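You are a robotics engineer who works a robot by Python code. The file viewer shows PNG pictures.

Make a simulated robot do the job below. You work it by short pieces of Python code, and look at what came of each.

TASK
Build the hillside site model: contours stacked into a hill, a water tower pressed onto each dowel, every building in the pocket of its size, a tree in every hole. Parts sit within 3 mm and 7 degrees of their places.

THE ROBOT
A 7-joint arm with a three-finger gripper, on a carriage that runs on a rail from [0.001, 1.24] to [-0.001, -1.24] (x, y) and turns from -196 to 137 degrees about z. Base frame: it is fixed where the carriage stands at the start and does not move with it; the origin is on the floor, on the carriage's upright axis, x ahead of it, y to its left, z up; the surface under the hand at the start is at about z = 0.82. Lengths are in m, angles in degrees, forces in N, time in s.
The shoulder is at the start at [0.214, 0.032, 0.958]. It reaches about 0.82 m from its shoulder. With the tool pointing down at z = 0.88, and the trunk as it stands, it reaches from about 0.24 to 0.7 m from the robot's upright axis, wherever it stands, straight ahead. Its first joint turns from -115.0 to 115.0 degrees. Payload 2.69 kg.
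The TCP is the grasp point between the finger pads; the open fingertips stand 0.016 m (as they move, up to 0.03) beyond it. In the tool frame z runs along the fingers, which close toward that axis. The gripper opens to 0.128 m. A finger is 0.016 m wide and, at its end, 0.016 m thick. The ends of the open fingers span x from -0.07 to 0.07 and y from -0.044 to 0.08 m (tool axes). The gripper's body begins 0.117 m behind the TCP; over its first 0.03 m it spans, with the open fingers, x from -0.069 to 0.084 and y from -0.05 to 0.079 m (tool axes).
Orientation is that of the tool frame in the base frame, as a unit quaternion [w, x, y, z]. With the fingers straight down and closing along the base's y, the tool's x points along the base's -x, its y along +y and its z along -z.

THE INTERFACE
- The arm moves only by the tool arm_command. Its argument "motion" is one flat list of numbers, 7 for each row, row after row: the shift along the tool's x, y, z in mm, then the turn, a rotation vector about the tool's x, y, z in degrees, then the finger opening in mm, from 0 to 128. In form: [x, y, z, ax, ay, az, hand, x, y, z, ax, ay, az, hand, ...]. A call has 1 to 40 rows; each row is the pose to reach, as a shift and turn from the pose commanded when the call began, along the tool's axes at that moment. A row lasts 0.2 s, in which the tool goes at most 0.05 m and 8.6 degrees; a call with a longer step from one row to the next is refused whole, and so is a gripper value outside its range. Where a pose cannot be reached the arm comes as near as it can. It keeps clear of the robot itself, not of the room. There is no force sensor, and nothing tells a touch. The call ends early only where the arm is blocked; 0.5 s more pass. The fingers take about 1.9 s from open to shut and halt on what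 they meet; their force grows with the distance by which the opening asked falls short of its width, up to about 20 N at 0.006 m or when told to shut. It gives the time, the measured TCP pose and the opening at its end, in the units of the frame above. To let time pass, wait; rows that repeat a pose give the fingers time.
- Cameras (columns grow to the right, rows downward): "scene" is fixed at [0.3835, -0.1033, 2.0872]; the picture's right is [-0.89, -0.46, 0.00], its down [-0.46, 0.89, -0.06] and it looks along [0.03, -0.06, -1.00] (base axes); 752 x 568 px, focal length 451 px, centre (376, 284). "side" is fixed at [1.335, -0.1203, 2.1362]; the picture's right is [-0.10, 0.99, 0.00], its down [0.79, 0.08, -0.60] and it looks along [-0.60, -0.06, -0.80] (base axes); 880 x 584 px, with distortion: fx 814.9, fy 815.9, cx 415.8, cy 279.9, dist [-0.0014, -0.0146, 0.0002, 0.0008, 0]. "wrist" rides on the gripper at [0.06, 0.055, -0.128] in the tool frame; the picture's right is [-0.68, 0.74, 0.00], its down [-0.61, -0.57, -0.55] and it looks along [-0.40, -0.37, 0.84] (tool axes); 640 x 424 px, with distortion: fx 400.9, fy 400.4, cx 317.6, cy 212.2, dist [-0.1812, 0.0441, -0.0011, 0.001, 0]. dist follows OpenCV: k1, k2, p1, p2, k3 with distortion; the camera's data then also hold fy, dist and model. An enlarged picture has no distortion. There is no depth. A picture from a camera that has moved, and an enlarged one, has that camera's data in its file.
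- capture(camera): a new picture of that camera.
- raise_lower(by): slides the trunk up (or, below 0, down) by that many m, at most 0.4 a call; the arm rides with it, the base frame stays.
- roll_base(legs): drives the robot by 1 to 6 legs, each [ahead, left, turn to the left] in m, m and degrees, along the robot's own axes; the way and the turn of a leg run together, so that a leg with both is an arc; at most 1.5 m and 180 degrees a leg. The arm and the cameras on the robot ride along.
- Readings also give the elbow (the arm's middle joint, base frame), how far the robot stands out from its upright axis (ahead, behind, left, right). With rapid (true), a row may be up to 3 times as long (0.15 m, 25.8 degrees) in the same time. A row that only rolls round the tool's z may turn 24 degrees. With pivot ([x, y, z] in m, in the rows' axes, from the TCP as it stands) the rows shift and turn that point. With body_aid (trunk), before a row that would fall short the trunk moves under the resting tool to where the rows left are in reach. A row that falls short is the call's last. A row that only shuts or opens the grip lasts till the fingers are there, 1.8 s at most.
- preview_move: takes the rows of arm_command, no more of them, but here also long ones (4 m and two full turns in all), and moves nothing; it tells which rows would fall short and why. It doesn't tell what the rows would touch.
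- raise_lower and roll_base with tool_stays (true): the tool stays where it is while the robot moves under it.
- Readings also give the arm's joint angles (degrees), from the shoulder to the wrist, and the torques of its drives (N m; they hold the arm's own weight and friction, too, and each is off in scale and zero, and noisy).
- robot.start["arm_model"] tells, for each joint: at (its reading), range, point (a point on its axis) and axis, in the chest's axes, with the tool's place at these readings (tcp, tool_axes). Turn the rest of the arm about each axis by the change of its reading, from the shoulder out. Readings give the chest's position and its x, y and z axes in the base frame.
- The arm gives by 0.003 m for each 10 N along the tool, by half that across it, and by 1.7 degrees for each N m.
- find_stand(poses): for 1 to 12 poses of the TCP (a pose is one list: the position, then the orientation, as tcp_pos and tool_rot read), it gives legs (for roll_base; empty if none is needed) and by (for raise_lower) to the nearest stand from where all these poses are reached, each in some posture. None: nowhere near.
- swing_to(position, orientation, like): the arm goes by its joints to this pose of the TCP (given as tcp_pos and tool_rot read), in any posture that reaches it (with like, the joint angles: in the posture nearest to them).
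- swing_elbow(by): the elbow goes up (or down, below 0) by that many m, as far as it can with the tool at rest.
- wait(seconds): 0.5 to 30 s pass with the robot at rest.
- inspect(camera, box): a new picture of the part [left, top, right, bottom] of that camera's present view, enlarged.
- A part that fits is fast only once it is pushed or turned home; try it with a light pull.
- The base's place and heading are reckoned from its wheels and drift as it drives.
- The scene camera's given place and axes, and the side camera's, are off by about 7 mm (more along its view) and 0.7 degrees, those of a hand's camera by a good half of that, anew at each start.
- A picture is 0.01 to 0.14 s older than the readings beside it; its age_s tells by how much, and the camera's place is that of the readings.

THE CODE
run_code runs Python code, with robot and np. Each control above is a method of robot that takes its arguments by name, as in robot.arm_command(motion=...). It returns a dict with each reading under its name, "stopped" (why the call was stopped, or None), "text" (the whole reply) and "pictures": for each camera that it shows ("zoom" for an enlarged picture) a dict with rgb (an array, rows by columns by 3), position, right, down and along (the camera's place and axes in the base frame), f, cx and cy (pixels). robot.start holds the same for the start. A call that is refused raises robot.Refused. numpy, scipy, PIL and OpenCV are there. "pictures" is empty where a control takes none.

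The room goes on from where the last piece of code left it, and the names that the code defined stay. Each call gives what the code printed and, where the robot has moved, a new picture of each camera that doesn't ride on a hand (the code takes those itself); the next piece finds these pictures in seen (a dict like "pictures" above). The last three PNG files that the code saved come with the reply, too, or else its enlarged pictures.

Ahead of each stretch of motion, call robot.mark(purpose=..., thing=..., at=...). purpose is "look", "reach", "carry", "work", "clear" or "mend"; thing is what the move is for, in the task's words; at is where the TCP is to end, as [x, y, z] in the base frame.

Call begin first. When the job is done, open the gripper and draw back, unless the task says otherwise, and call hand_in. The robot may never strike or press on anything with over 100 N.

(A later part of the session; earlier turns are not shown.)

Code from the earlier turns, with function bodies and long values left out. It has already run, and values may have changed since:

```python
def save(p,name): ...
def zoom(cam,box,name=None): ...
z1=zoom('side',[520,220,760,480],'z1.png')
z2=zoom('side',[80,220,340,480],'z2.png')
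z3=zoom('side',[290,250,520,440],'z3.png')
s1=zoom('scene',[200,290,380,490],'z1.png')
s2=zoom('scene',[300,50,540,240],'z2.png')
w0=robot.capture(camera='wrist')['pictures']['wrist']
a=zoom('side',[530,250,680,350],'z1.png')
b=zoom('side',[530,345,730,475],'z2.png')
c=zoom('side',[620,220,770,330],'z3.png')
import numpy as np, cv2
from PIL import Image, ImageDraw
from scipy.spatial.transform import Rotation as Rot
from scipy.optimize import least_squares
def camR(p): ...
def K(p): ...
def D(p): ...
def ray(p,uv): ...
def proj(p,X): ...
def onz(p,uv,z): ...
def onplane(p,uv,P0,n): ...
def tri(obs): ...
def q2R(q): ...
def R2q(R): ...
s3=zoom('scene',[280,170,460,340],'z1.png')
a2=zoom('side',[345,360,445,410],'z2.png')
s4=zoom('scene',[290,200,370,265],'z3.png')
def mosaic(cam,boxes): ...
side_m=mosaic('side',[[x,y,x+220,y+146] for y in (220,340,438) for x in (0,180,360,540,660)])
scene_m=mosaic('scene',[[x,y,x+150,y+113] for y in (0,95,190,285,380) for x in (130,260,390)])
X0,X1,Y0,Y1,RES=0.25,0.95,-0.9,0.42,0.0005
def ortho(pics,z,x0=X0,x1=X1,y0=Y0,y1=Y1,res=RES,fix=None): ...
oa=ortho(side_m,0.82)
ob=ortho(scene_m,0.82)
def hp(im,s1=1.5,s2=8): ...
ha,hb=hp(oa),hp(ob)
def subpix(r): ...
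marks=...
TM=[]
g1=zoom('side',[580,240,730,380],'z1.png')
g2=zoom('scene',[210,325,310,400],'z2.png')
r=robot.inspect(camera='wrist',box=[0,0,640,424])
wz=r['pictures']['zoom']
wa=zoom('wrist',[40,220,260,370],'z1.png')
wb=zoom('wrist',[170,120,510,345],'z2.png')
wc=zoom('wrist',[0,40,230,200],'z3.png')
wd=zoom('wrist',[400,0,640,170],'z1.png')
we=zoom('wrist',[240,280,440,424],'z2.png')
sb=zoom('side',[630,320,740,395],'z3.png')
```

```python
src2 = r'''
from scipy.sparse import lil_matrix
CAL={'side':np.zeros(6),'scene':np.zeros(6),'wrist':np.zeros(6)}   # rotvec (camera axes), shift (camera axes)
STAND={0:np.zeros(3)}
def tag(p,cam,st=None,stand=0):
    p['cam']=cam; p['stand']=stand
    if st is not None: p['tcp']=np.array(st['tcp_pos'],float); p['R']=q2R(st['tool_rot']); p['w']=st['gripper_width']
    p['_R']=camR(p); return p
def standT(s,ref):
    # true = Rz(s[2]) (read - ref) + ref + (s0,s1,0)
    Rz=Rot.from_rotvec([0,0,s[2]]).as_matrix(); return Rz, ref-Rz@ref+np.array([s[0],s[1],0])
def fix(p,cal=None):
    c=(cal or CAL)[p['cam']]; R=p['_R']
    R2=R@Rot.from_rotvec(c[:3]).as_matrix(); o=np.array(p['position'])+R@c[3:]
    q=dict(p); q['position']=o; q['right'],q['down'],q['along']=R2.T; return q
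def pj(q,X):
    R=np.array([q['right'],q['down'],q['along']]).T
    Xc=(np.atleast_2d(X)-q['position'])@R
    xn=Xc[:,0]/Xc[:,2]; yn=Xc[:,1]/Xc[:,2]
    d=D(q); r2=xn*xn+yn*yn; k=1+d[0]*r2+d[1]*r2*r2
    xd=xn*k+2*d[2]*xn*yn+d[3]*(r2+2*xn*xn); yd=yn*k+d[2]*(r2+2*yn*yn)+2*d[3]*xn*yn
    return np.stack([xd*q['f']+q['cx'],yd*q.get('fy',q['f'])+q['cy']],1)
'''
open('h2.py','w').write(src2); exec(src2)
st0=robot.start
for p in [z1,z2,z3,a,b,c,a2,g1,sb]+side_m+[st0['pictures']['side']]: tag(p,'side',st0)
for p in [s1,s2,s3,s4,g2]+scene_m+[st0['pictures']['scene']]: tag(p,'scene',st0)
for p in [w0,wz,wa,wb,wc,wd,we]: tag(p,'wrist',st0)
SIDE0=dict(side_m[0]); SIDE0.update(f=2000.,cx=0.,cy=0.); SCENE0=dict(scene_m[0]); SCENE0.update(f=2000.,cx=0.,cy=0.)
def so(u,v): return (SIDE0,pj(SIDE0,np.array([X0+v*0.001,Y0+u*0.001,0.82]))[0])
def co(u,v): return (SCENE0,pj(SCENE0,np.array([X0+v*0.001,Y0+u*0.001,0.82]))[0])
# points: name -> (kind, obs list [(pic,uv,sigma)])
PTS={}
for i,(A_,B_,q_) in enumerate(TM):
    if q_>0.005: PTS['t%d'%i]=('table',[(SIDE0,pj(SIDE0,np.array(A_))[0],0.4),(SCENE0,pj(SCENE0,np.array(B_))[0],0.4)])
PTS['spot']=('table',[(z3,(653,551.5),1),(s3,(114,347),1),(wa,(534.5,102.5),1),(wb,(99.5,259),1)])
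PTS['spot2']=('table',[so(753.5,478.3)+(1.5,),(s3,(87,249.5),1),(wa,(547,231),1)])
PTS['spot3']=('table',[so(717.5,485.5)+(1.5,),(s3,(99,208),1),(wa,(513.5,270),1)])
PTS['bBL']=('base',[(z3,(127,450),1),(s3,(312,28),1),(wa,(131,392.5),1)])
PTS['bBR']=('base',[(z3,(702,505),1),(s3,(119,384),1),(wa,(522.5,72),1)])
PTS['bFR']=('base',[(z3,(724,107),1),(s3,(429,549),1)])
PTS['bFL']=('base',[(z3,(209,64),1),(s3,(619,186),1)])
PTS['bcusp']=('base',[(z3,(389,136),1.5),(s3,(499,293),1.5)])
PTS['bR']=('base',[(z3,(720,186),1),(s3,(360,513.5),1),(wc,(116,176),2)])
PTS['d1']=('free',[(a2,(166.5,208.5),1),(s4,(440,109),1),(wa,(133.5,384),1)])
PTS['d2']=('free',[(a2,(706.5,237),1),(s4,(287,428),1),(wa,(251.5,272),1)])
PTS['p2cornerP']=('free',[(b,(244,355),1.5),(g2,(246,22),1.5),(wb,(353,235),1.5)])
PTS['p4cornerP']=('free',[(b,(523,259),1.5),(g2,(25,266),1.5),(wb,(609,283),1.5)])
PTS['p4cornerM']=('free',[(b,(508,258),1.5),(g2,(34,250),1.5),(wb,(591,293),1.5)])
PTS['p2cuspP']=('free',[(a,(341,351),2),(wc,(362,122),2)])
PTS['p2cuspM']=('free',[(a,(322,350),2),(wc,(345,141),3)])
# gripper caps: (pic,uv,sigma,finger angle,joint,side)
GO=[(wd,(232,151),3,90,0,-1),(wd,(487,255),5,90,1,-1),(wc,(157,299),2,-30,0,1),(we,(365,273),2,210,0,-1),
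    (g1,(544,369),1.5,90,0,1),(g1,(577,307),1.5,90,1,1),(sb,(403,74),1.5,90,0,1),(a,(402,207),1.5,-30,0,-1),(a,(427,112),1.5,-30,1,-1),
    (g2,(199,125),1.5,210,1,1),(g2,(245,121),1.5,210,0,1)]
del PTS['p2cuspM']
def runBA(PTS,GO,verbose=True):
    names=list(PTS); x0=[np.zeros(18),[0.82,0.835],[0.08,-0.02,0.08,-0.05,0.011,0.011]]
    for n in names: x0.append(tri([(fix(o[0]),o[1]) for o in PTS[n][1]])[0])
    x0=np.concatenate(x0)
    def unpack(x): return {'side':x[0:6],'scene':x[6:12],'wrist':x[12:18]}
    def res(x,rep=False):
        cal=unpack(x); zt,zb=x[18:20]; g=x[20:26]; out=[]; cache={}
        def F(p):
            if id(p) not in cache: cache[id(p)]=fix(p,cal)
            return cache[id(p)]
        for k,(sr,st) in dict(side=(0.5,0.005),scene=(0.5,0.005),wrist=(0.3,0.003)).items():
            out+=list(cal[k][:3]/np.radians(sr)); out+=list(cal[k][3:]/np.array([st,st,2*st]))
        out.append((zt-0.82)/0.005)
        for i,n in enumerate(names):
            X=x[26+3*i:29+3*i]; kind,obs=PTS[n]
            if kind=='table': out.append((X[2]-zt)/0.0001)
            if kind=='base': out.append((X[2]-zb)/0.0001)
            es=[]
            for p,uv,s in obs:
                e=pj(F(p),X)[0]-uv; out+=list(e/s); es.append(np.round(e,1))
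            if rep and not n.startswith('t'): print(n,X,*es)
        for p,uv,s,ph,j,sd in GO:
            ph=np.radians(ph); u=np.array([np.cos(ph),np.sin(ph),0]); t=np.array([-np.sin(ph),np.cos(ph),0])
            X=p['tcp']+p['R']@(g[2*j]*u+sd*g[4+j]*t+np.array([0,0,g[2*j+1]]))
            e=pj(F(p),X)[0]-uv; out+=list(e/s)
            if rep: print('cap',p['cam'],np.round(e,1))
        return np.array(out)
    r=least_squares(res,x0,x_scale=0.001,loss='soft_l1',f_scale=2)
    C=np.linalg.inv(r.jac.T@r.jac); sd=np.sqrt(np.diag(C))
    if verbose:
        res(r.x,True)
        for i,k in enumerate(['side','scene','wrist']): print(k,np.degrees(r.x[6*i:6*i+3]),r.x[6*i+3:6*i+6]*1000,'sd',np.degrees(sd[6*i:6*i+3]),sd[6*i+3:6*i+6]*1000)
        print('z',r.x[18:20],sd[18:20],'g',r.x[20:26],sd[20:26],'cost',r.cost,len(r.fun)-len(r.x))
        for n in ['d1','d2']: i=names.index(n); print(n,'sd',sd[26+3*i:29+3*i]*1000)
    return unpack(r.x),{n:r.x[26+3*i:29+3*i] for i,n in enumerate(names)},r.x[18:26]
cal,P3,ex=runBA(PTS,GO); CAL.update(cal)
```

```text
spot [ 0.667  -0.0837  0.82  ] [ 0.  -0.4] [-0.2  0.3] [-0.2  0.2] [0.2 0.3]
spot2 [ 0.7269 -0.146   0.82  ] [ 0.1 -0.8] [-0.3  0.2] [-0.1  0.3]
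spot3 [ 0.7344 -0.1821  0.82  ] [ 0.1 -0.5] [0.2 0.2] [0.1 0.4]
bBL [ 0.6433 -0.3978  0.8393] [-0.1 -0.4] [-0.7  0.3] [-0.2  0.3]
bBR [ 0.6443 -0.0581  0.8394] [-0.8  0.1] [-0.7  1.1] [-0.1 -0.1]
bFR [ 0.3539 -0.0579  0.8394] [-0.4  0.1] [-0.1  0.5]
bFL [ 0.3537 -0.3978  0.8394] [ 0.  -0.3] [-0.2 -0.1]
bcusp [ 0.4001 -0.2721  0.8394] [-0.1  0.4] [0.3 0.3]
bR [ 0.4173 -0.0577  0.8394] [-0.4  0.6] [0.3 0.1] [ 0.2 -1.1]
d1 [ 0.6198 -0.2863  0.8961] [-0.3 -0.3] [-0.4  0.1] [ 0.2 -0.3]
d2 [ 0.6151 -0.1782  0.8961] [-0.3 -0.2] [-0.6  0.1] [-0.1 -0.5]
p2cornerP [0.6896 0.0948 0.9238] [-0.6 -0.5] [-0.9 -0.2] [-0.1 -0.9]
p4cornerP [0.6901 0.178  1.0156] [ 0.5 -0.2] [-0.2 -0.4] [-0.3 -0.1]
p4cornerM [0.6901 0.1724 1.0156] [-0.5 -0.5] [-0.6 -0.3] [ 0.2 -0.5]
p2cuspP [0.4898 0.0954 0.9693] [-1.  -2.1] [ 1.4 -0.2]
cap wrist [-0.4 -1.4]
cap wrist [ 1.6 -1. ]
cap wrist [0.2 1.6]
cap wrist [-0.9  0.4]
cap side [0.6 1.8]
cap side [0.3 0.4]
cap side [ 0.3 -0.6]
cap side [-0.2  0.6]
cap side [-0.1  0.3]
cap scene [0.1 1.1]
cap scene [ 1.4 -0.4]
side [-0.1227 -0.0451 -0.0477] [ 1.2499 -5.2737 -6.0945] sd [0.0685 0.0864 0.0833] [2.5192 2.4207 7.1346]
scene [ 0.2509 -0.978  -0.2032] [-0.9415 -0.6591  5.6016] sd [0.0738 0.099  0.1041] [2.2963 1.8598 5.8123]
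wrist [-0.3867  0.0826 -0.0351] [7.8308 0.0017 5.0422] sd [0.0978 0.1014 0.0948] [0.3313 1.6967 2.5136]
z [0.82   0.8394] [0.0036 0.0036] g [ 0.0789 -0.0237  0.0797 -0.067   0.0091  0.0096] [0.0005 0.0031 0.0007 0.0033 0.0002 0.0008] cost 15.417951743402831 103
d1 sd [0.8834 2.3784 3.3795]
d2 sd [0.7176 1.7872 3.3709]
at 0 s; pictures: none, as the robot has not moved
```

```python
def rect(pics,O,U,V,nu,nv,res=0.0005):
    # plane picture: column -> U, row -> V
    uu,vv=np.meshgrid(np.arange(nu)*res,np.arange(nv)*res)
    P=np.array(O)+uu.reshape(-1,1)*np.array(U)+vv.reshape(-1,1)*np.array(V)
    out=np.zeros((nv,nu,3),np.uint8); best=np.full((nv,nu),-1.)
    for p in pics:
        q=fix(p); uv=pj(q,P).astype(np.float32); u=uv[:,0].reshape(nv,nu); v=uv[:,1].reshape(nv,nu)
        h,w=p['rgb'].shape[:2]
        m=np.minimum(np.minimum(u,w-1-u),np.minimum(v,h-1-v)); m[(((P-q['position'])@q['along'])<=0.005).reshape(nv,nu)]=-1
        im=cv2.remap(np.asarray(p['rgb']).astype(np.uint8),u,v,cv2.INTER_LINEAR)
        s=(m>best)&(m>=0); out[s]=im[s]; best[s]=m[s]
    return out
def gam(im,g=0.6): return (255*(im/255.)**g).astype(np.uint8)
for uv in [(783,227),(801,228),(838,349),(854,349),(619,507),(633,507),(727,517),(742,517),(404,486),(418,486),(190,465),(204,465),(229,354),(244,355)]:
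    print(uv,onplane(fix(b),uv,[0.69,0,0],np.array([1.,0,0])))
rs=[tag(zoom('side',[x,y,x+147,y+97]),'side') for y in (215,295,375) for x in (530,600)]
rc=[tag(zoom('scene',[x,y,x+126,y+95]),'scene') for y in (305,385) for x in (190,250)]
ys={6:0.2555,7:0.297,4:0.1724,2:0.0892,5:0.214,1:0.0476,3:0.131}
ims=[]
for k in (6,7,4,2):
    ims.append(np.hstack([gam(rect(pp,[0.33,ys[k],1.10],[1,0,0],[0,0,-1],543,400,0.0007)) for pp in (rs,rc)]))
Image.fromarray(np.vstack(ims[:2])).save('z1.png');Image.fromarray(np.vstack(ims[2:])).save('z2.png')
ims=[]
for k in (5,1,3):
    ims.append(np.hstack([gam(rect(pp,[0.33,ys[k],0.98],[1,0,0],[0,0,-1],543,240,0.0007)) for pp in (rs,rc)]))
Image.fromarray(np.vstack(ims)).save('z3.png')
```

```text
(783, 227) [0.69   0.2575 1.0536]
(801, 228) [0.69   0.2635 1.054 ]
(838, 349) [0.69   0.3003 0.9713]
(854, 349) [0.69   0.3056 0.9724]
(619, 507) [0.69   0.2577 0.8273]
(633, 507) [0.69   0.2628 0.8285]
(727, 517) [0.69   0.2995 0.8276]
(742, 517) [0.69   0.305  0.8288]
(404, 486) [0.69   0.1737 0.8276]
(418, 486) [0.69   0.1789 0.8288]
(190, 465) [0.69   0.0895 0.8281]
(204, 465) [0.69   0.0948 0.8292]
(229, 354) [0.69   0.0894 0.924 ]
(244, 355) [0.69   0.0949 0.9243]
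at 0 s; pictures: z1.png, z2.png, z3.png
```

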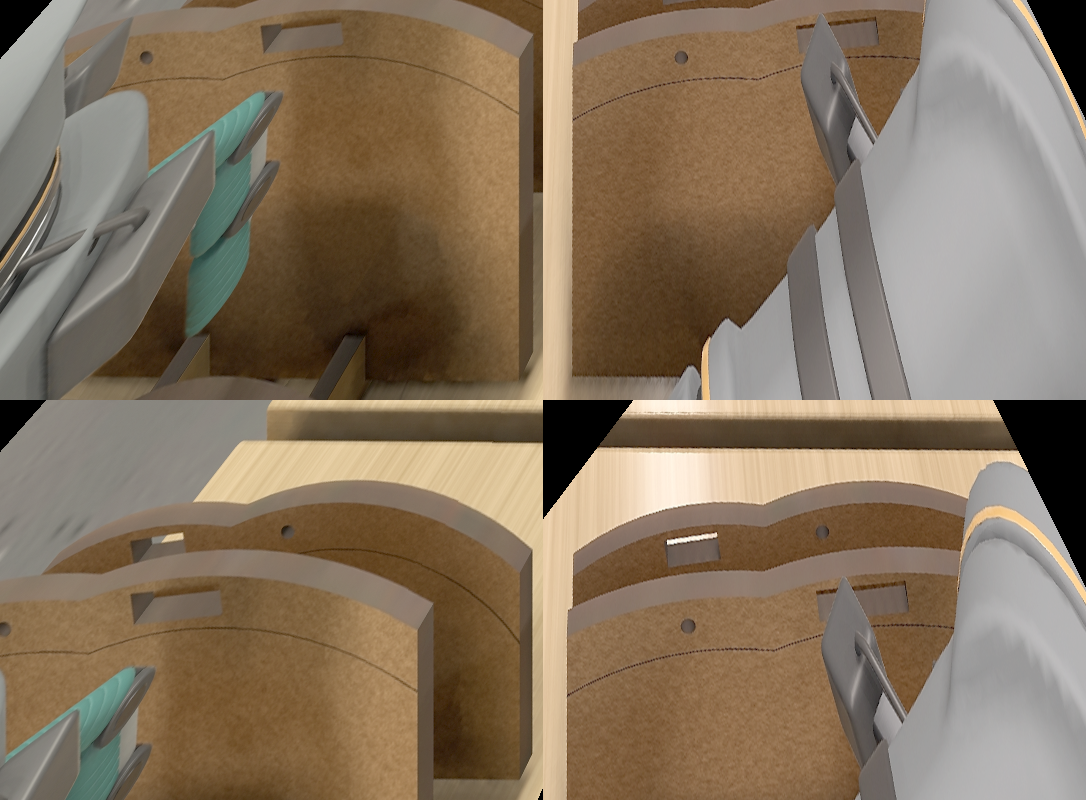

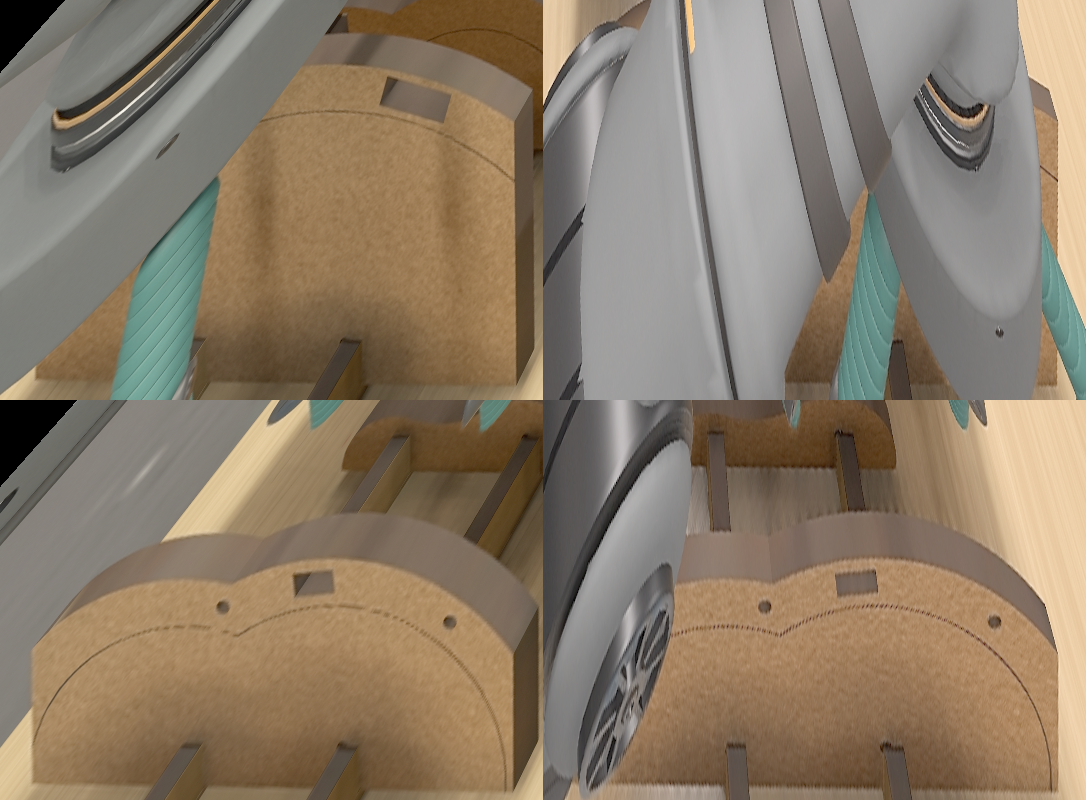

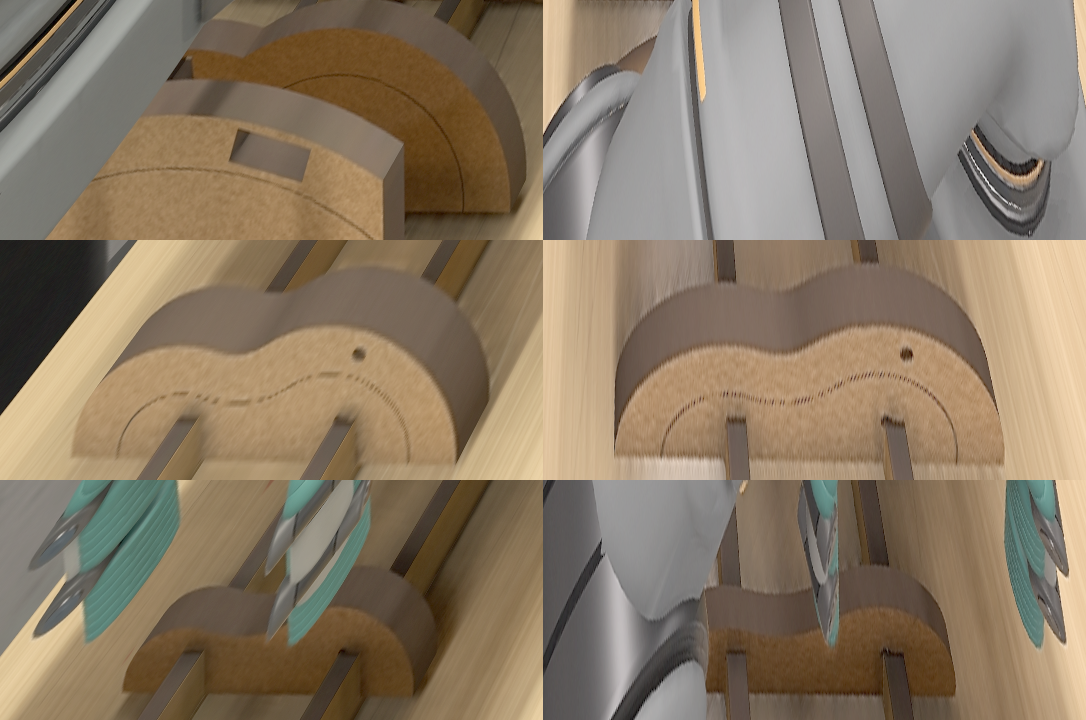

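```python
src3 = r'''
AM=robot.start['arm_model']
Q0=np.array(AM['at']); QR=np.array(AM['range']); AP=np.array(AM['point']); AA=np.array(AM['axis']); AA=AA/np.linalg.norm(AA,axis=1)[:,None]
TA=np.array(AM['tool_axes']).T; u_,s_,vt_=np.linalg.svd(TA); TA=u_@vt_
def fk(q,chest=(0,0,0.9776),hd=0,full=False):
    R=Rot.from_euler('z',hd,degrees=True).as_matrix(); t=np.array(chest,float); pts=[];axs=[]
    for i in range(7):
        pts.append(R@AP[i]+t); axs.append(R@AA[i])
        Ri=Rot.from_rotvec(AA[i]*np.radians(q[i]-Q0[i])).as_matrix()
        t=t+R@(AP[i]-Ri@AP[i]); R=R@Ri
    p=R@np.array(AM['tcp'])+t
    return (p,R@TA,np.array(pts),np.array(axs)) if full else (p,R@TA)
def ik(p,R,q0,chest=(0,0,0.9776),hd=0,w=0.002,q1=None):
    def f(q):
        pp,RR=fk(q,chest,hd)
        e=[(pp-p)*1000,np.degrees(Rot.from_matrix(RR@R.T).as_rotvec())*3,w*(q-q0)]
        if q1 is not None: e.append([q[0]-q1])
        return np.concatenate(e)
    r=least_squares(f,np.clip(q0,QR[:,0]+.1,QR[:,1]-.1),bounds=(QR[:,0],QR[:,1]))
    return r.x,np.linalg.norm(r.fun[:6])
def rx(a): return Rot.from_euler('x',a,degrees=True).as_matrix()
def ry(a): return Rot.from_euler('y',a,degrees=True).as_matrix()
def rz(a): return Rot.from_euler('z',a,degrees=True).as_matrix()
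RPICK=np.array([[1,0,0],[0,-1,0],[0,0,-1.]]).T
RFLAT=np.array([[0,1,0],[0,0,1],[1,0,0.]]).T
def rel(p0,R0,p,R,w):
    return list(R0.T@(np.array(p)-p0)*1000)+list(np.degrees(Rot.from_matrix(R0.T@R).as_rotvec()))+[w]
'''
open('h3.py','w').write(src3); exec(src3)
for cy in (0,0.1,0.2,0.3):
  print('stand',cy)
  for nm,p,R,qi in [('pick6',(0.52,0.26,1.07),RPICK,[-20,-10,30,40,-55,140,120]),('pick3',(0.52,0.135,0.88),RPICK,[-20,-10,50,60,-55,100,120]),
               ('up',(0.45,0.26,1.26),ry(-70)@RPICK,[-20,-10,30,40,-55,100,120]),
               ('place1',(0.40,-0.228,0.865),ry(7)@RFLAT,[0,90,50,90,-130,100,120]),('place7',(0.60,-0.228,0.90),ry(10)@RFLAT,[0,70,50,90,-130,100,120])]:
    for q1 in (-100,-50,0,50):
        q,e=ik(np.array(p),R,np.array(qi,float),(0,cy,0.9776),q1=q1)
        if e<1:
            _,_,pts,axs=fk(q,(0,cy,0.9776),full=True); print(nm,np.round(q),'elbow',pts[3],'j6ax',np.round(axs[5],2))
```

```text
stand 0
pick3 [-100.  102.   56.   30.  -38.  115.  140.] elbow [0.2899 0.1443 1.1099] j6ax [ 0.56  0.66 -0.5 ]
pick3 [-50.  48.  21.  96. -21.  75. 161.] elbow [0.2961 0.1258 1.2333] j6ax [ 0.28  0.82 -0.5 ]
place1 [  0. 113.  50. 137. -83. -96. 112.] elbow [ 0.1237 -0.2242  1.1349] j6ax [ 0.46  0.8  -0.38]
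place7 [-50. 115.  50. 102. -49. -82. 141.] elbow [ 0.2637 -0.0987  1.1363] j6ax [ 0.38  0.54 -0.75]
place7 [ -0.  65.  39. 139. -37. -94. 121.] elbow [ 0.305 -0.187  1.18 ] j6ax [ 0.42  0.74 -0.52]
stand 0.1
pick6 [-50.  44.  29.  33. -72. 162. 114.] elbow [0.3306 0.239  1.2112] j6ax [ 0.79  0.35 -0.5 ]
pick6 [ -0. -28.  22.  47. -58. 146. 150.] elbow [0.3399 0.1649 1.2313] j6ax [ 0.44  0.75 -0.5 ]
pick3 [-50.  63.  23.  93. -21.  76. 145.] elbow [0.3006 0.1871 1.2288] j6ax [ 0.49  0.71 -0.5 ]
pick3 [ -0.  -7.  11. 111. -19.  68. 168.] elbow [0.3048 0.1101 1.2531] j6ax [ 0.18  0.85 -0.5 ]
place1 [   0.  106.   54.  113.  -74. -105.  136.] elbow [ 0.1466 -0.1431  1.1177] j6ax [ 0.42  0.6  -0.68]
place1 [ 50.  51.  51. 146. -69. -96. 103.] elbow [ 0.116  -0.2604  1.1326] j6ax [ 0.47  0.85 -0.25]
place7 [-50. 120.  65.  65. -62. -81. 165.] elbow [ 0.2549 -0.0376  1.0691] j6ax [ 0.35  0.23 -0.91]
place7 [ -0.  72.  45. 114. -51. -88. 136.] elbow [ 0.2883 -0.118   1.154 ] j6ax [ 0.38  0.6  -0.71]
place7 [ 50.   2.  39. 136. -25. -92. 121.] elbow [ 0.29   -0.1844  1.1778] j6ax [ 0.41  0.74 -0.53]
stand 0.2
pick6 [-50.  59.  30.  32. -74. 164.  96.] elbow [0.3331 0.2911 1.2088] j6ax [ 0.86  0.09 -0.5 ]
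pick6 [ -0. -11.  12.  62. -50. 135. 141.] elbow [0.3102 0.2184 1.2509] j6ax [ 0.55  0.67 -0.5 ]
pick3 [-50.  77.  30.  81. -24.  82. 129.] elbow [0.3151 0.2407 1.2091] j6ax [ 0.67  0.55 -0.5 ]
pick3 [ -0.  12.  12. 110. -19.  69. 149.] elbow [0.3076 0.1805 1.2516] j6ax [ 0.45  0.74 -0.5 ]
pick3 [ 50. -59.  22.  95. -21.  75. 168.] elbow [0.298  0.1008 1.2315] j6ax [ 0.18  0.85 -0.5 ]
up [-100.  132.  -14.   90.   29.   54.  121.] elbow [0.0017 0.3738 1.2646] j6ax [0.72 0.45 0.53]
place1 [   0.  103.   65.   80.  -68. -112.  161.] elbow [ 0.1576 -0.0681  1.0687] j6ax [ 0.4   0.28 -0.87]
place1 [  50.   47.   52.  121.  -67. -101.  128.] elbow [ 0.1299 -0.1664  1.1266] j6ax [ 0.43  0.68 -0.59]
place7 [  0.  76.  58.  81. -61. -87. 157.] elbow [ 0.2806 -0.0537  1.1013] j6ax [ 0.35  0.34 -0.87]
place7 [ 50.  12.  46. 113. -43. -84. 134.] elbow [ 0.2689 -0.1237  1.1527] j6ax [ 0.39  0.62 -0.68]
stand 0.3
pick6 [ -0.   8.  11.  63. -50. 134. 123.] elbow [0.3074 0.288  1.2522] j6ax [ 0.73  0.47 -0.5 ]
pick3 [-50.  88.  43.  56. -30.  97. 112.] elbow [0.3355 0.2816 1.1621] j6ax [ 0.8   0.32 -0.5 ]
pick3 [ -0.  29.  18. 100. -20.  73. 131.] elbow [0.3251 0.2411 1.2394] j6ax [ 0.65  0.57 -0.5 ]
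pick3 [ 50. -43.  21.  95. -21.  75. 152.] elbow [0.2973 0.1627 1.2322] j6ax [ 0.41  0.76 -0.5 ]
up [-50. 131. -18.  93.  35. 105.  74.] elbow [0.1524 0.4734 1.2618] j6ax [ 0.75 -0.24  0.61]
place1 [  50.   45.   61.   91.  -65. -104.  151.] elbow [ 0.1355 -0.0867  1.0874] j6ax [ 0.4   0.42 -0.81]
place7 [ 50.  18.  57.  82. -57. -81. 154.] elbow [ 0.2579 -0.0624  1.1028] j6ax [ 0.36  0.38 -0.85]
at 0 s; pictures: none, as the robot has not moved
```

```python
QRW=QR.copy()
def ikfree(p,R,q0,chest,hd=0,q1=None,w=0.002):
    def f(q):
        pp,RR=fk(q,chest,hd)
        e=[(pp-p)*1000,np.degrees(Rot.from_matrix(RR@R.T).as_rotvec())*3,w*(q-q0)]
        if q1 is not None: e.append([q[0]-q1])
        return np.concatenate(e)
    lo=QR[:,0].copy();hi=QR[:,1].copy(); lo[4]=lo[6]=-720;hi[4]=hi[6]=720; lo[5]=0; hi[5]=179
    r=least_squares(f,np.clip(q0,lo+.1,hi-.1),bounds=(lo,hi)); return r.x,np.linalg.norm(r.fun[:6])
for cy in (0,0.1,0.2,0.3):
  print('stand',cy)
  for nm,p,R,qi in [('place1',(0.40,-0.228,0.865),ry(7)@RFLAT,[0,90,50,90,60,100,120]),('place7',(0.60,-0.228,0.90),ry(10)@RFLAT,[0,70,50,90,60,100,120])]:
    for q1 in (-50,0,25,50):
        q,e=ikfree(np.array(p),R,np.array(qi,float),(0,cy,0.9776),q1=q1)
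        if e<1:
            _,_,pts,axs=fk(q,(0,cy,0.9776),full=True); print(nm,np.round(q),'elbow',pts[3],'j6ax',np.round(axs[5],2))
```

```text
stand 0
place1 [  0. 113.  50. 137.  39.  96. 234.] elbow [ 0.1237 -0.2242  1.1348] j6ax [ 0.43 -0.7  -0.57]
place7 [-50. 115.  50. 102.  84.  82. 274.] elbow [ 0.2636 -0.0988  1.1362] j6ax [ 0.5  -0.86 -0.03]
place7 [  0.  65.  39. 139.  86.  94. 244.] elbow [ 0.305  -0.1871  1.18  ] j6ax [ 0.43 -0.78 -0.46]
stand 0.1
place1 [  0. 106.  54. 112.  40. 105. 250.] elbow [ 0.1466 -0.1432  1.1177] j6ax [ 0.46 -0.81 -0.36]
place1 [ 25.  82.  51. 131.  43.  99. 238.] elbow [ 0.1308 -0.1997  1.133 ] j6ax [ 0.44 -0.74 -0.51]
place1 [ 50.  51.  51. 146.  53.  96. 224.] elbow [ 0.116  -0.2605  1.1325] j6ax [ 0.42 -0.6  -0.68]
place7 [-50. 120.  65.  65.  72.  81. 298.] elbow [ 0.2549 -0.0376  1.0691] j6ax [ 0.56 -0.76  0.32]
place7 [  0.  72.  45. 114.  78.  88. 265.] elbow [ 0.2883 -0.118   1.154 ] j6ax [ 0.48 -0.86 -0.17]
place7 [ 25.  40.  41. 129.  86.  91. 252.] elbow [ 0.2927 -0.1604  1.1722] j6ax [ 0.45 -0.83 -0.34]
place7 [ 50.   2.  39. 136. 100.  92. 247.] elbow [ 0.29   -0.1845  1.1778] j6ax [ 0.43 -0.8  -0.42]
stand 0.2
place1 [  0. 103.  65.  80.  39. 112. 268.] elbow [ 0.1576 -0.0681  1.0687] j6ax [ 0.49 -0.87 -0.09]
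place1 [ 25.  78.  57. 104.  42. 106. 256.] elbow [ 0.1462 -0.1191  1.1068] j6ax [ 0.47 -0.84 -0.27]
place1 [ 50.  47.  52. 121.  51. 101. 245.] elbow [ 0.1299 -0.1664  1.1265] j6ax [ 0.45 -0.79 -0.42]
place7 [  0.  76.  58.  81.  69.  87. 286.] elbow [ 0.2806 -0.0537  1.1012] j6ax [ 0.53 -0.83  0.15]
place7 [ 25.  46.  49. 102.  77.  86. 273.] elbow [ 0.2793 -0.0947  1.1378] j6ax [ 0.5  -0.86 -0.04]
place7 [ 50.  12.  46. 113.  89.  84. 266.] elbow [ 0.2689 -0.1237  1.1527] j6ax [ 0.48 -0.86 -0.15]
stand 0.3
place1 [ 25.  75.  70.  66.  42. 112. 277.] elbow [ 0.1541 -0.044   1.043 ] j6ax [ 0.51 -0.86  0.04]
place1 [ 50.  45.  61.  91.  49. 105. 265.] elbow [ 0.1355 -0.0868  1.0874] j6ax [ 0.49 -0.86 -0.13]
place7 [ 25.  50.  65.  64.  67.  86. 297.] elbow [ 0.2724 -0.0319  1.0687] j6ax [ 0.56 -0.77  0.3 ]
place7 [ 50.  18.  57.  82.  77.  81. 288.] elbow [ 0.2579 -0.0624  1.1027] j6ax [ 0.54 -0.83  0.17]
at 0 s; pictures: none, as the robot has not moved
```

```python
def draw(p,lines=(),pts=(),name=None,scale=1):
    q=fix(p); im=Image.fromarray(np.asarray(p['rgb']).astype(np.uint8)).convert('RGB')
    if scale!=1: im=im.resize((int(im.width*scale),int(im.height*scale)),Image.BICUBIC)
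    d=ImageDraw.Draw(im)
    for L,col in lines:
        uv=(pj(q,np.array(L))+0.5)*scale-0.5; d.line([tuple(x) for x in uv],fill=col,width=1)
    for X,col in pts:
        u,v=(pj(q,np.array(X))[0]+0.5)*scale-0.5; d.ellipse([u-2,v-2,u+2,v+2],outline=col)
    if name: im.save(name)
    return im
def circ(c,n,r,k=40):
    n=np.array(n,float);n/=np.linalg.norm(n); a_=np.cross(n,[0.3,0.2,0.9]);a_/=np.linalg.norm(a_);b_=np.cross(n,a_)
    t=np.linspace(0,2*np.pi,k); return np.array(c)+r*(np.outer(np.cos(t),a_)+np.outer(np.sin(t),b_))
A1=tag(zoom('side',[470,100,760,330]),'side'); A2=tag(zoom('scene',[170,320,520,520]),'scene')
p_,R_,pts,axs=fk(Q0,full=True); W=pts[5]
L=[([W,W+0.12*axs[5]],'red'),([W,p_],'yellow'),([pts[4],W],'cyan'),([pts[2],pts[3],pts[4]],'cyan'),(circ(W+0.035*axs[5],axs[5],0.04),'red'),(circ(W+0.07*axs[5],axs[5],0.04),'magenta'),(circ(p_+[0,0,0.117],[0,0,1],0.05),'lime'),(circ(p_+[0,0,0.17],[0,0,1],0.05),'lime'),(circ([0,0,0.8776],[0,0,1],0.12),'white')]
draw(A1,L,name='z1.png');draw(A2,L,name='z2.png');
```

```text
at 0 s; pictures: z1.png, z2.png
```

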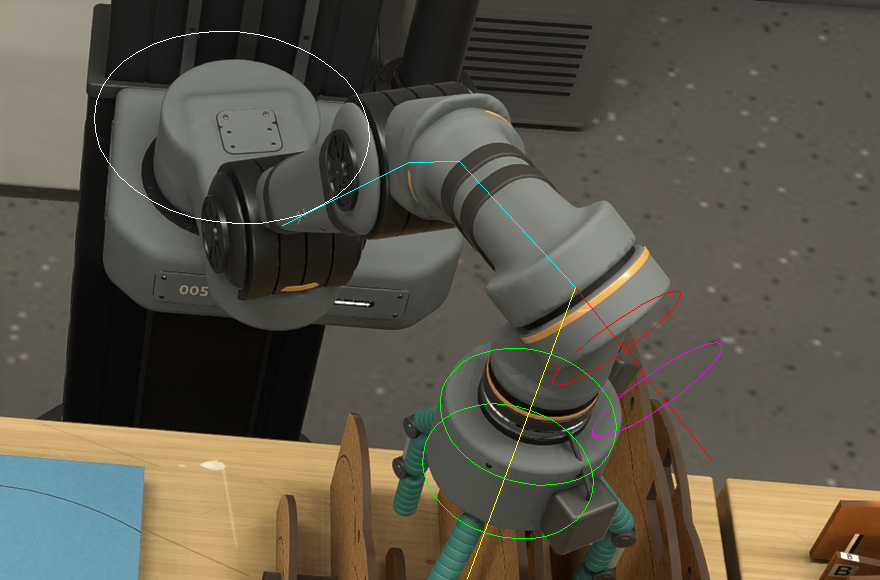

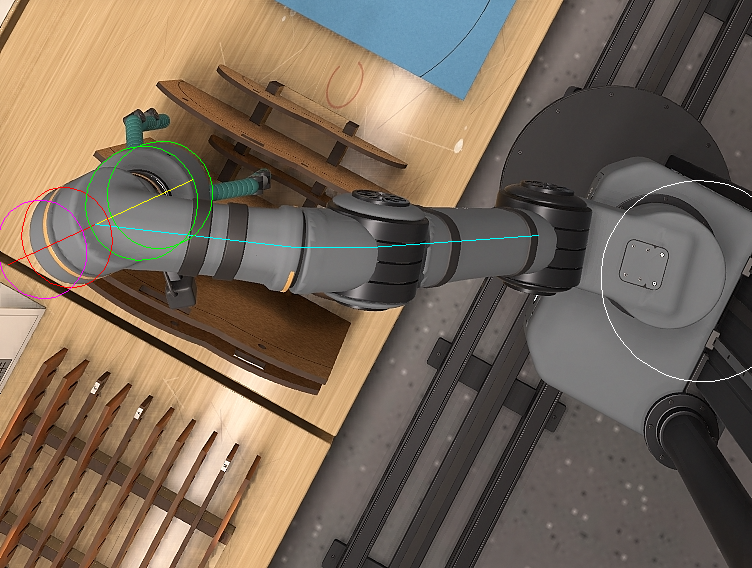

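```python
def wristIK(Rf_ax,q14,chest,R,br):
    pass
def arm_solutions(p,R,chest,hd=0,q1s=np.arange(-110,111,5),br=-1):
    # analytic: wrist centre, then wrist angles
    Rh=rz(hd); W=Rh.T@(np.array(p)-R[:,2]*0.28-np.array(chest)); Rt=Rh.T@R
    L1=np.hypot(*(AP[1]-AP[0])[:2]); az0=np.degrees(np.arctan2(AP[1][1]-AP[0][1],AP[1][0]-AP[0][0]))
    ua=AP[3]-AP[2]; fa=AP[5]-AP[3]; hz=np.array([AA[2][1],-AA[2][0],0]); La=np.linalg.norm(ua); Lb=np.linalg.norm(fa)
    ea0=np.degrees(np.arctan2(ua[2],ua@hz)); eb0=np.degrees(np.arctan2(fa[2],fa@hz)); azA0=np.degrees(np.arctan2(hz[1],hz[0]))
    out=[]
    for q1 in q1s:
        a1=np.radians(az0-(q1-Q0[0])); S=np.array([0.06+L1*np.cos(a1),L1*np.sin(a1),0]); d=W-S; h=np.hypot(d[0],d[1]); Ld=np.linalg.norm(d)
        if Ld>La+Lb or Ld<0.1: continue
        az=np.degrees(np.arctan2(d[1],d[0])); q2=Q0[1]-(az-azA0)-(q1-Q0[0]); q2=(q2+180)%360-180
        el=np.degrees(np.arctan2(d[2],h)); ea=el+np.degrees(np.arccos(np.clip((Ld**2+La**2-Lb**2)/(2*Ld*La),-1,1))); eb=el-np.degrees(np.arccos(np.clip((Ld**2+Lb**2-La**2)/(2*Ld*Lb),-1,1)))
        q3=Q0[2]-(ea-ea0); q4=Q0[3]-(eb-eb0)-(q3-Q0[2])
        q=np.array([q1,q2,q3,q4]); R4=np.eye(3)
        for i in range(4): R4=R4@Rot.from_rotvec(AA[i]*np.radians(q[i]-Q0[i])).as_matrix()
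        M=R4.T@Rt@TA.T; t=M@AA[6]; cb=t@AA[4]; c6=(cb-0.25)/0.75
        if abs(c6)>1: continue
        q6=br*np.degrees(np.arccos(c6)); R6=Rot.from_rotvec(AA[5]*np.radians(q6-Q0[5])).as_matrix(); v=R6@AA[6]
        def ang(a_,b_,n): a_=a_-n*(a_@n); b_=b_-n*(b_@n); return np.degrees(np.arctan2(np.cross(a_,b_)@n,a_@b_))
        d5=ang(v,t,AA[4]); R5=Rot.from_rotvec(AA[4]*np.radians(d5)).as_matrix(); R7=(R5@R6).T@M
        d7=np.degrees(Rot.from_matrix(R7).as_rotvec()@AA[6])
        qq=np.array([q1,q2,q3,q4,(Q0[4]+d5+180)%360-180,q6,(Q0[6]+d7+180)%360-180])
        m=np.minimum(qq-QR[:,0],QR[:,1]-qq); m[3]=min(qq[3]-15,m[3])
        out.append((m.min(),qq))
    return out
def best(p,R,chest,**k):
    s=arm_solutions(p,R,chest,**k)
    return max(s,key=lambda x:x[0]) if s else (-99,np.zeros(7))
m,q=best((0.52,0.26,1.08),RPICK,(0,0,1.2)); print(m,q,fk(q,(0,0,1.2)))
SL=[(6,0.2605,0.256,0.245),(4,0.1762,0.228,0.18),(7,0.3022,0.195,0.18),(2,0.0922,0.161,0.145),(5,0.218,0.128,0.11),(1,0.0502,0.093,0.08),(3,0.134,0.045,0.05)]
for cy in (0,0.1):
  for i,(s,y,h,lift) in enumerate(SL):
    row=[]
    for dz in np.arange(-0.15,0.4,0.05):
        ch=(0,cy,0.9776+dz); zt=0.828+h-0.008
        xp=0.644-h+0.008; zp=0.865+0.006*i
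        ms=[best((0.52,y,zt),RPICK,ch)[0],best((0.52,y,zt+lift),RPICK,ch)[0],best((xp,-0.228,zp),ry(8)@RFLAT,ch)[0],best((xp-0.05,-0.228,zp+0.06),ry(8)@RFLAT,ch)[0]]
        row.append('%.2f:%d'%(dz,min(ms)) if min(ms)>0 else '')
    print(cy,s,[r for r in row if r])
```

```text
15.764287097849376 [ -95.       82.6671   52.612    42.6703 -148.2357 -102.1526   44.101 ] (array([0.52  , 0.2601, 1.08  ]), array([[ 1.    ,  0.    ,  0.0001],
       [ 0.    , -1.    ,  0.    ],
       [ 0.0001, -0.    , -1.    ]]))
0 6 ['0.30:11', '0.35:7']
0 4 ['0.15:14', '0.20:16', '0.25:13', '0.30:12', '0.35:8']
0 7 ['0.20:13', '0.25:12', '0.30:7', '0.35:7']
0 2 ['0.05:16', '0.10:17', '0.15:15', '0.20:13', '0.25:8', '0.30:9', '0.35:4']
0 5 ['0.00:18', '0.05:17', '0.10:16', '0.15:13', '0.20:10', '0.25:9', '0.30:7', '0.35:3']
0 1 ['-0.10:13', '-0.05:21', '0.00:21', '0.05:18', '0.10:15', '0.15:13', '0.20:8', '0.25:6', '0.30:6', '0.35:6']
0 3 ['-0.15:17', '-0.10:15', '-0.05:22', '0.00:15', '0.05:15', '0.10:10', '0.15:10', '0.20:7', '0.25:3', '0.30:3', '0.35:0']
0.1 6 ['0.25:14', '0.30:12', '0.35:9']
0.1 4 ['0.15:19', '0.20:15', '0.25:12', '0.30:11', '0.35:7']
0.1 7 ['0.15:16', '0.20:12', '0.25:10', '0.30:9', '0.35:7']
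0.1 2 ['0.05:22', '0.10:20', '0.15:16', '0.20:12', '0.25:9', '0.30:7', '0.35:4']
0.1 5 ['0.00:24', '0.05:19', '0.10:15', '0.15:14', '0.20:9', '0.25:7', '0.30:4', '0.35:4']
0.1 1 ['-0.10:13', '-0.05:20', '0.00:21', '0.05:18', '0.10:14', '0.15:13', '0.20:8', '0.25:6', '0.30:6', '0.35:3']
0.1 3 ['-0.15:22', '-0.10:21', '-0.05:20', '0.00:17', '0.05:13', '0.10:11', '0.15:11', '0.20:9', '0.25:5', '0.30:2', '0.35:2']
at 0 s; pictures: none, as the robot has not moved
```

```python
src4 = r'''
from scipy.spatial.transform import Slerp
ST=dict(last=robot.start,p=np.array(robot.start['tcp_pos']),R=q2R(robot.start['tool_rot']),w=128.,stand=0)
LOG=[]
def upd(r,p=None,R=None,show=True):
    ST['last']=r; LOG.append({k:v for k,v in r.items() if k!='pictures'})
    if p is None or r['stopped']: ST['p']=np.array(r['tcp_pos']); ST['R']=q2R(r['tool_rot'])
    else: ST['p']=np.array(p,float); ST['R']=R
    e=Rot.from_matrix(q2R(r['tool_rot'])@ST['R'].T).as_rotvec()
    if show: print('t',r['time_s'],'stopped',r['stopped'],'tcp',np.array(r['tcp_pos']),'err mm',np.round((np.array(r['tcp_pos'])-ST['p'])*1000,1),'deg',np.round(np.degrees(e),2),'w',r['gripper_width'],'\n  q',r['joint angles'],'tq',r['joint torques'],'chest',r['chest position'])
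    if r['stopped']: print(r['text'])
    return r
def WP(p=None,R=None,w=None,v=0.22,bl=0.0,om=40): return dict(p=p,R=R,w=w,v=v,bl=bl,om=om)
def plan(wps,acc=0.45,start=None):
    p0,R0,w0=start or (ST['p'],ST['R'],ST['w'])
    P=[np.array(p0,float)];Rs=[R0];Ws=[];V=[];B=[0];OM=[]
    for k in wps:
        P.append(P[-1] if k['p'] is None else np.array(k['p'],float)); Rs.append(Rs[-1] if k['R'] is None else k['R'])
        Ws.append((Ws[-1] if Ws else w0) if k['w'] is None else k['w']); V.append(k['v']); B.append(k['bl']); OM.append(k['om'])
    n=len(wps); rv=[Rot.from_matrix(Rs[i].T@Rs[i+1]).as_rotvec() for i in range(n)]
    Ls=[max(np.linalg.norm(P[i+1]-P[i]),np.degrees(np.linalg.norm(rv[i]))*0.005,1e-5) for i in range(n)]
    S=np.concatenate([[0],np.cumsum(Ls)]); N=max(int(S[-1]/0.0005),20); ss=np.linspace(0,S[-1],N+1)
    bl=[0]+[min(B[i],Ls[i-1]*0.5,Ls[i]*0.5) for i in range(1,n)]+[0]
    U=np.zeros((N+1,n))
    def ramp(x,b_): 
        if b_<=0: return np.maximum(x,0)
        return np.where(x<-b_,0,np.where(x>b_,x,(x+b_)**2/(4*b_)))
    for i in range(n): U[:,i]=(ramp(ss-S[i],bl[i])-ramp(ss-S[i+1],bl[i+1]))/Ls[i]
    PP=P[0]+U@np.diff(np.array(P),axis=0)
    RR=Rot.from_matrix(Rs[0])
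    for i in range(n): RR=RR*Rot.from_rotvec(U[:,i:i+1]*rv[i])
    seg=np.clip(np.searchsorted(S,ss,side='left')-1,0,n-1)
    ds=ss[1]-ss[0]; dp=np.linalg.norm(np.diff(PP,axis=0),axis=1); dr=np.degrees((RR[:-1].inv()*RR[1:]).magnitude())
    vm=ds/np.maximum(np.maximum(dp/np.array(V)[seg[1:]],dr/np.array(OM)[seg[1:]]),1e-9); vm=np.minimum(vm,0.3)
    v=np.concatenate([[0],vm[1:],[0]])
    for i in range(1,n):
        if bl[i]<=0:
            d0=(P[i]-P[i-1])/Ls[i-1]; d1=(P[i+1]-P[i])/Ls[i]
            if np.linalg.norm(d0-d1)>0.4: j=int(round(S[i]/ds)); v[j]=min(v[j],0.015)
    for i in range(1,N+1): v[i]=min(v[i],np.sqrt(v[i-1]**2+2*acc*ds))
    for i in range(N-1,-1,-1): v[i]=min(v[i],np.sqrt(v[i+1]**2+2*acc*ds))
    T=np.concatenate([[0],np.cumsum(2*ds/(v[1:]+v[:-1]))]); m=max(int(np.ceil(T[-1]/0.2)),1)
    out=[]
    for t in np.linspace(0,T[-1],m+1)[1:]:
        x=np.interp(t,T,np.arange(N+1)); j=min(int(x),N-1); f=x-j
        Rj=RR[j]*Rot.from_rotvec((RR[j].inv()*RR[j+1]).as_rotvec()*f)
        out.append((PP[j]*(1-f)+PP[j+1]*f,Rj.as_matrix(),float(Ws[seg[j+1]])))
    return out
def rows(path):
    return [float(round(x,3)) for p,R,w in path for x in rel(ST['p'],ST['R'],p,R,w)]
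def preview(path):
    k=int(np.ceil(len(path)/40)); pp=path[::-1][::k][::-1]
    r=robot.preview_move(motion=rows(pp)); print(len(path),'rows; preview:',r['text']); return r
def run(path,**kw):
    for i in range(0,len(path),40):
        pp=path[i:i+40]; r=robot.arm_command(motion=rows(pp),**kw); ST['w']=pp[-1][2]; upd(r,pp[-1][0],pp[-1][1])
        if r['stopped']: break
    return r
def grip(w):
    return run([(ST['p'],ST['R'],w)])
def trunk(by,stays=False):
    r=robot.raise_lower(by=by,tool_stays=True) if stays else robot.raise_lower(by=by)
    return upd(r,ST['p']+(0 if stays else np.array([0,0,by])),ST['R'])
def mark(pu,th,at): robot.mark(purpose=pu,thing=th,at=[float(round(x,4)) for x in at])
def Z(cam,box,name=None):
    r=robot.inspect(camera=cam,box=[int(round(x)) for x in box]); p=tag(r['pictures']['zoom'],cam,ST['last'],ST['stand'])
    if name: save(p,name)
    return p
def CAP(cam,name=None):
    r=robot.capture(camera=cam); p=tag(r['pictures'][cam],cam,ST['last'],ST['stand'])
    if name: save(p,name)
    return p
FULL={k:tag(dict(robot.start['pictures'][k]),k,robot.start) for k in ('side','scene')}
def ZA(cam,X,wpx=None,name=None):
    # enlarged picture around a point
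    full=FULL[cam] if cam!='wrist' else CAP('wrist')
    h,w=full['rgb'].shape[:2]; u,v=pj(fix(full),np.array(X,float))[0]; wpx=wpx or w/6; hp_=wpx*h/w
    u=np.clip(u,wpx/2,w-wpx/2); v=np.clip(v,hp_/2,h-hp_/2)
    return Z(cam,[u-wpx/2,v-hp_/2,u+wpx/2,v+hp_/2],name)
'''
open('h4.py','w').write(src4); exec(src4)
pre=np.array([0.52,0.2635,1.19])
for m,q in arm_solutions(pre,RPICK,(0,0,0.9776+0.28),q1s=range(-110,0,15)): print(round(m),np.round(q))
mark('reach','largest contour',[0.52,0.2635,1.08])
r=trunk(0.28)
```

```text
16 [ -80.   66.   40.   55. -148. -102.   46.]
12 [ -65.   48.   31.   72. -152.  -92.   45.]
9 [ -50.   28.   25.   82. -155.  -87.   47.]
9 [ -35.    7.   22.   86. -155.  -85.   52.]
9 [ -20.  -14.   23.   85. -155.  -85.   59.]
10 [  -5.  -34.   26.   79. -154.  -88.   65.]
t 4.0 stopped None tcp [0.5741 0.1429 1.3241] err mm [ 0.6 -0.2  0. ] deg [0. 0. 0.] w 0.1281 
  q [-11.9, -5.1, 29.0, 41.2, -55.3, 141.8, -38.3] tq [0.19, -0.11, -13.06, -4.74, 0.06, 0.01, 0.05] chest [-0.0012, 0.0003, 1.256]
at 4 s; pictures: scene, side
```

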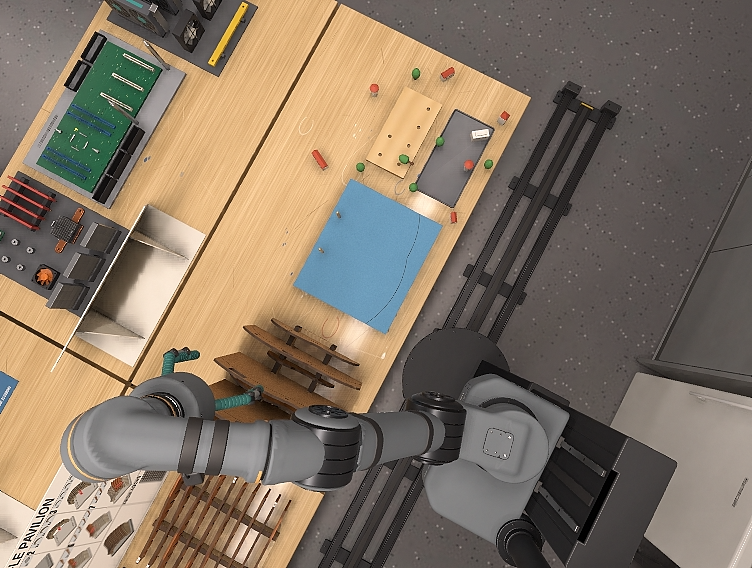

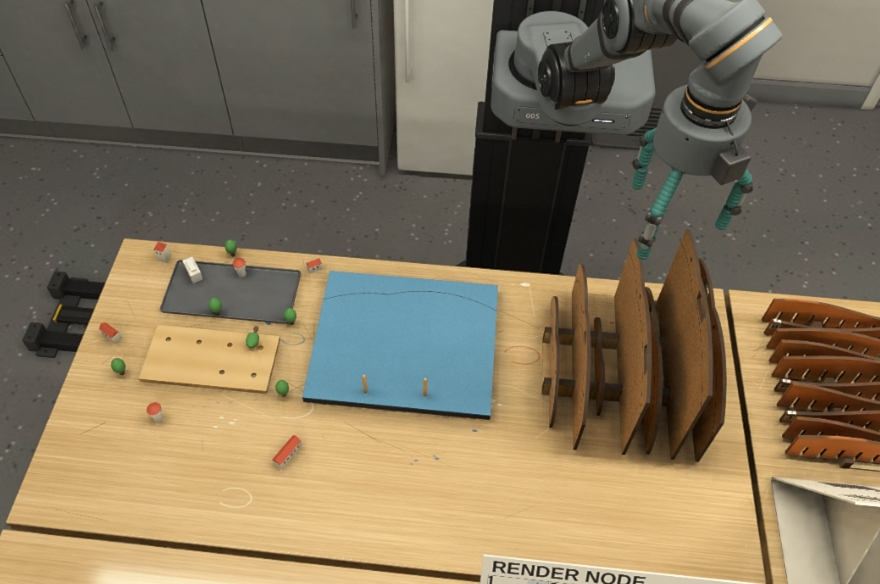

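```python
st1=ST['last']
w1=CAP('wrist')
w1a=Z('wrist',[130,130,400,310],'z1.png')
w1b=Z('wrist',[300,30,560,280],'z2.png')
g3=Z('side',[620,100,780,265],'z3.png')
rs1=[Z('side',[x,y,x+147,y+97]) for y in (215,295,375) for x in (530,600)]
rc1=[Z('scene',[x,y,x+126,y+95]) for y in (305,385) for x in (190,250)]
g4=Z('scene',[150,335,275,430])
```

```text
at 4 s; pictures: z1.png, z2.png, z3.png
```

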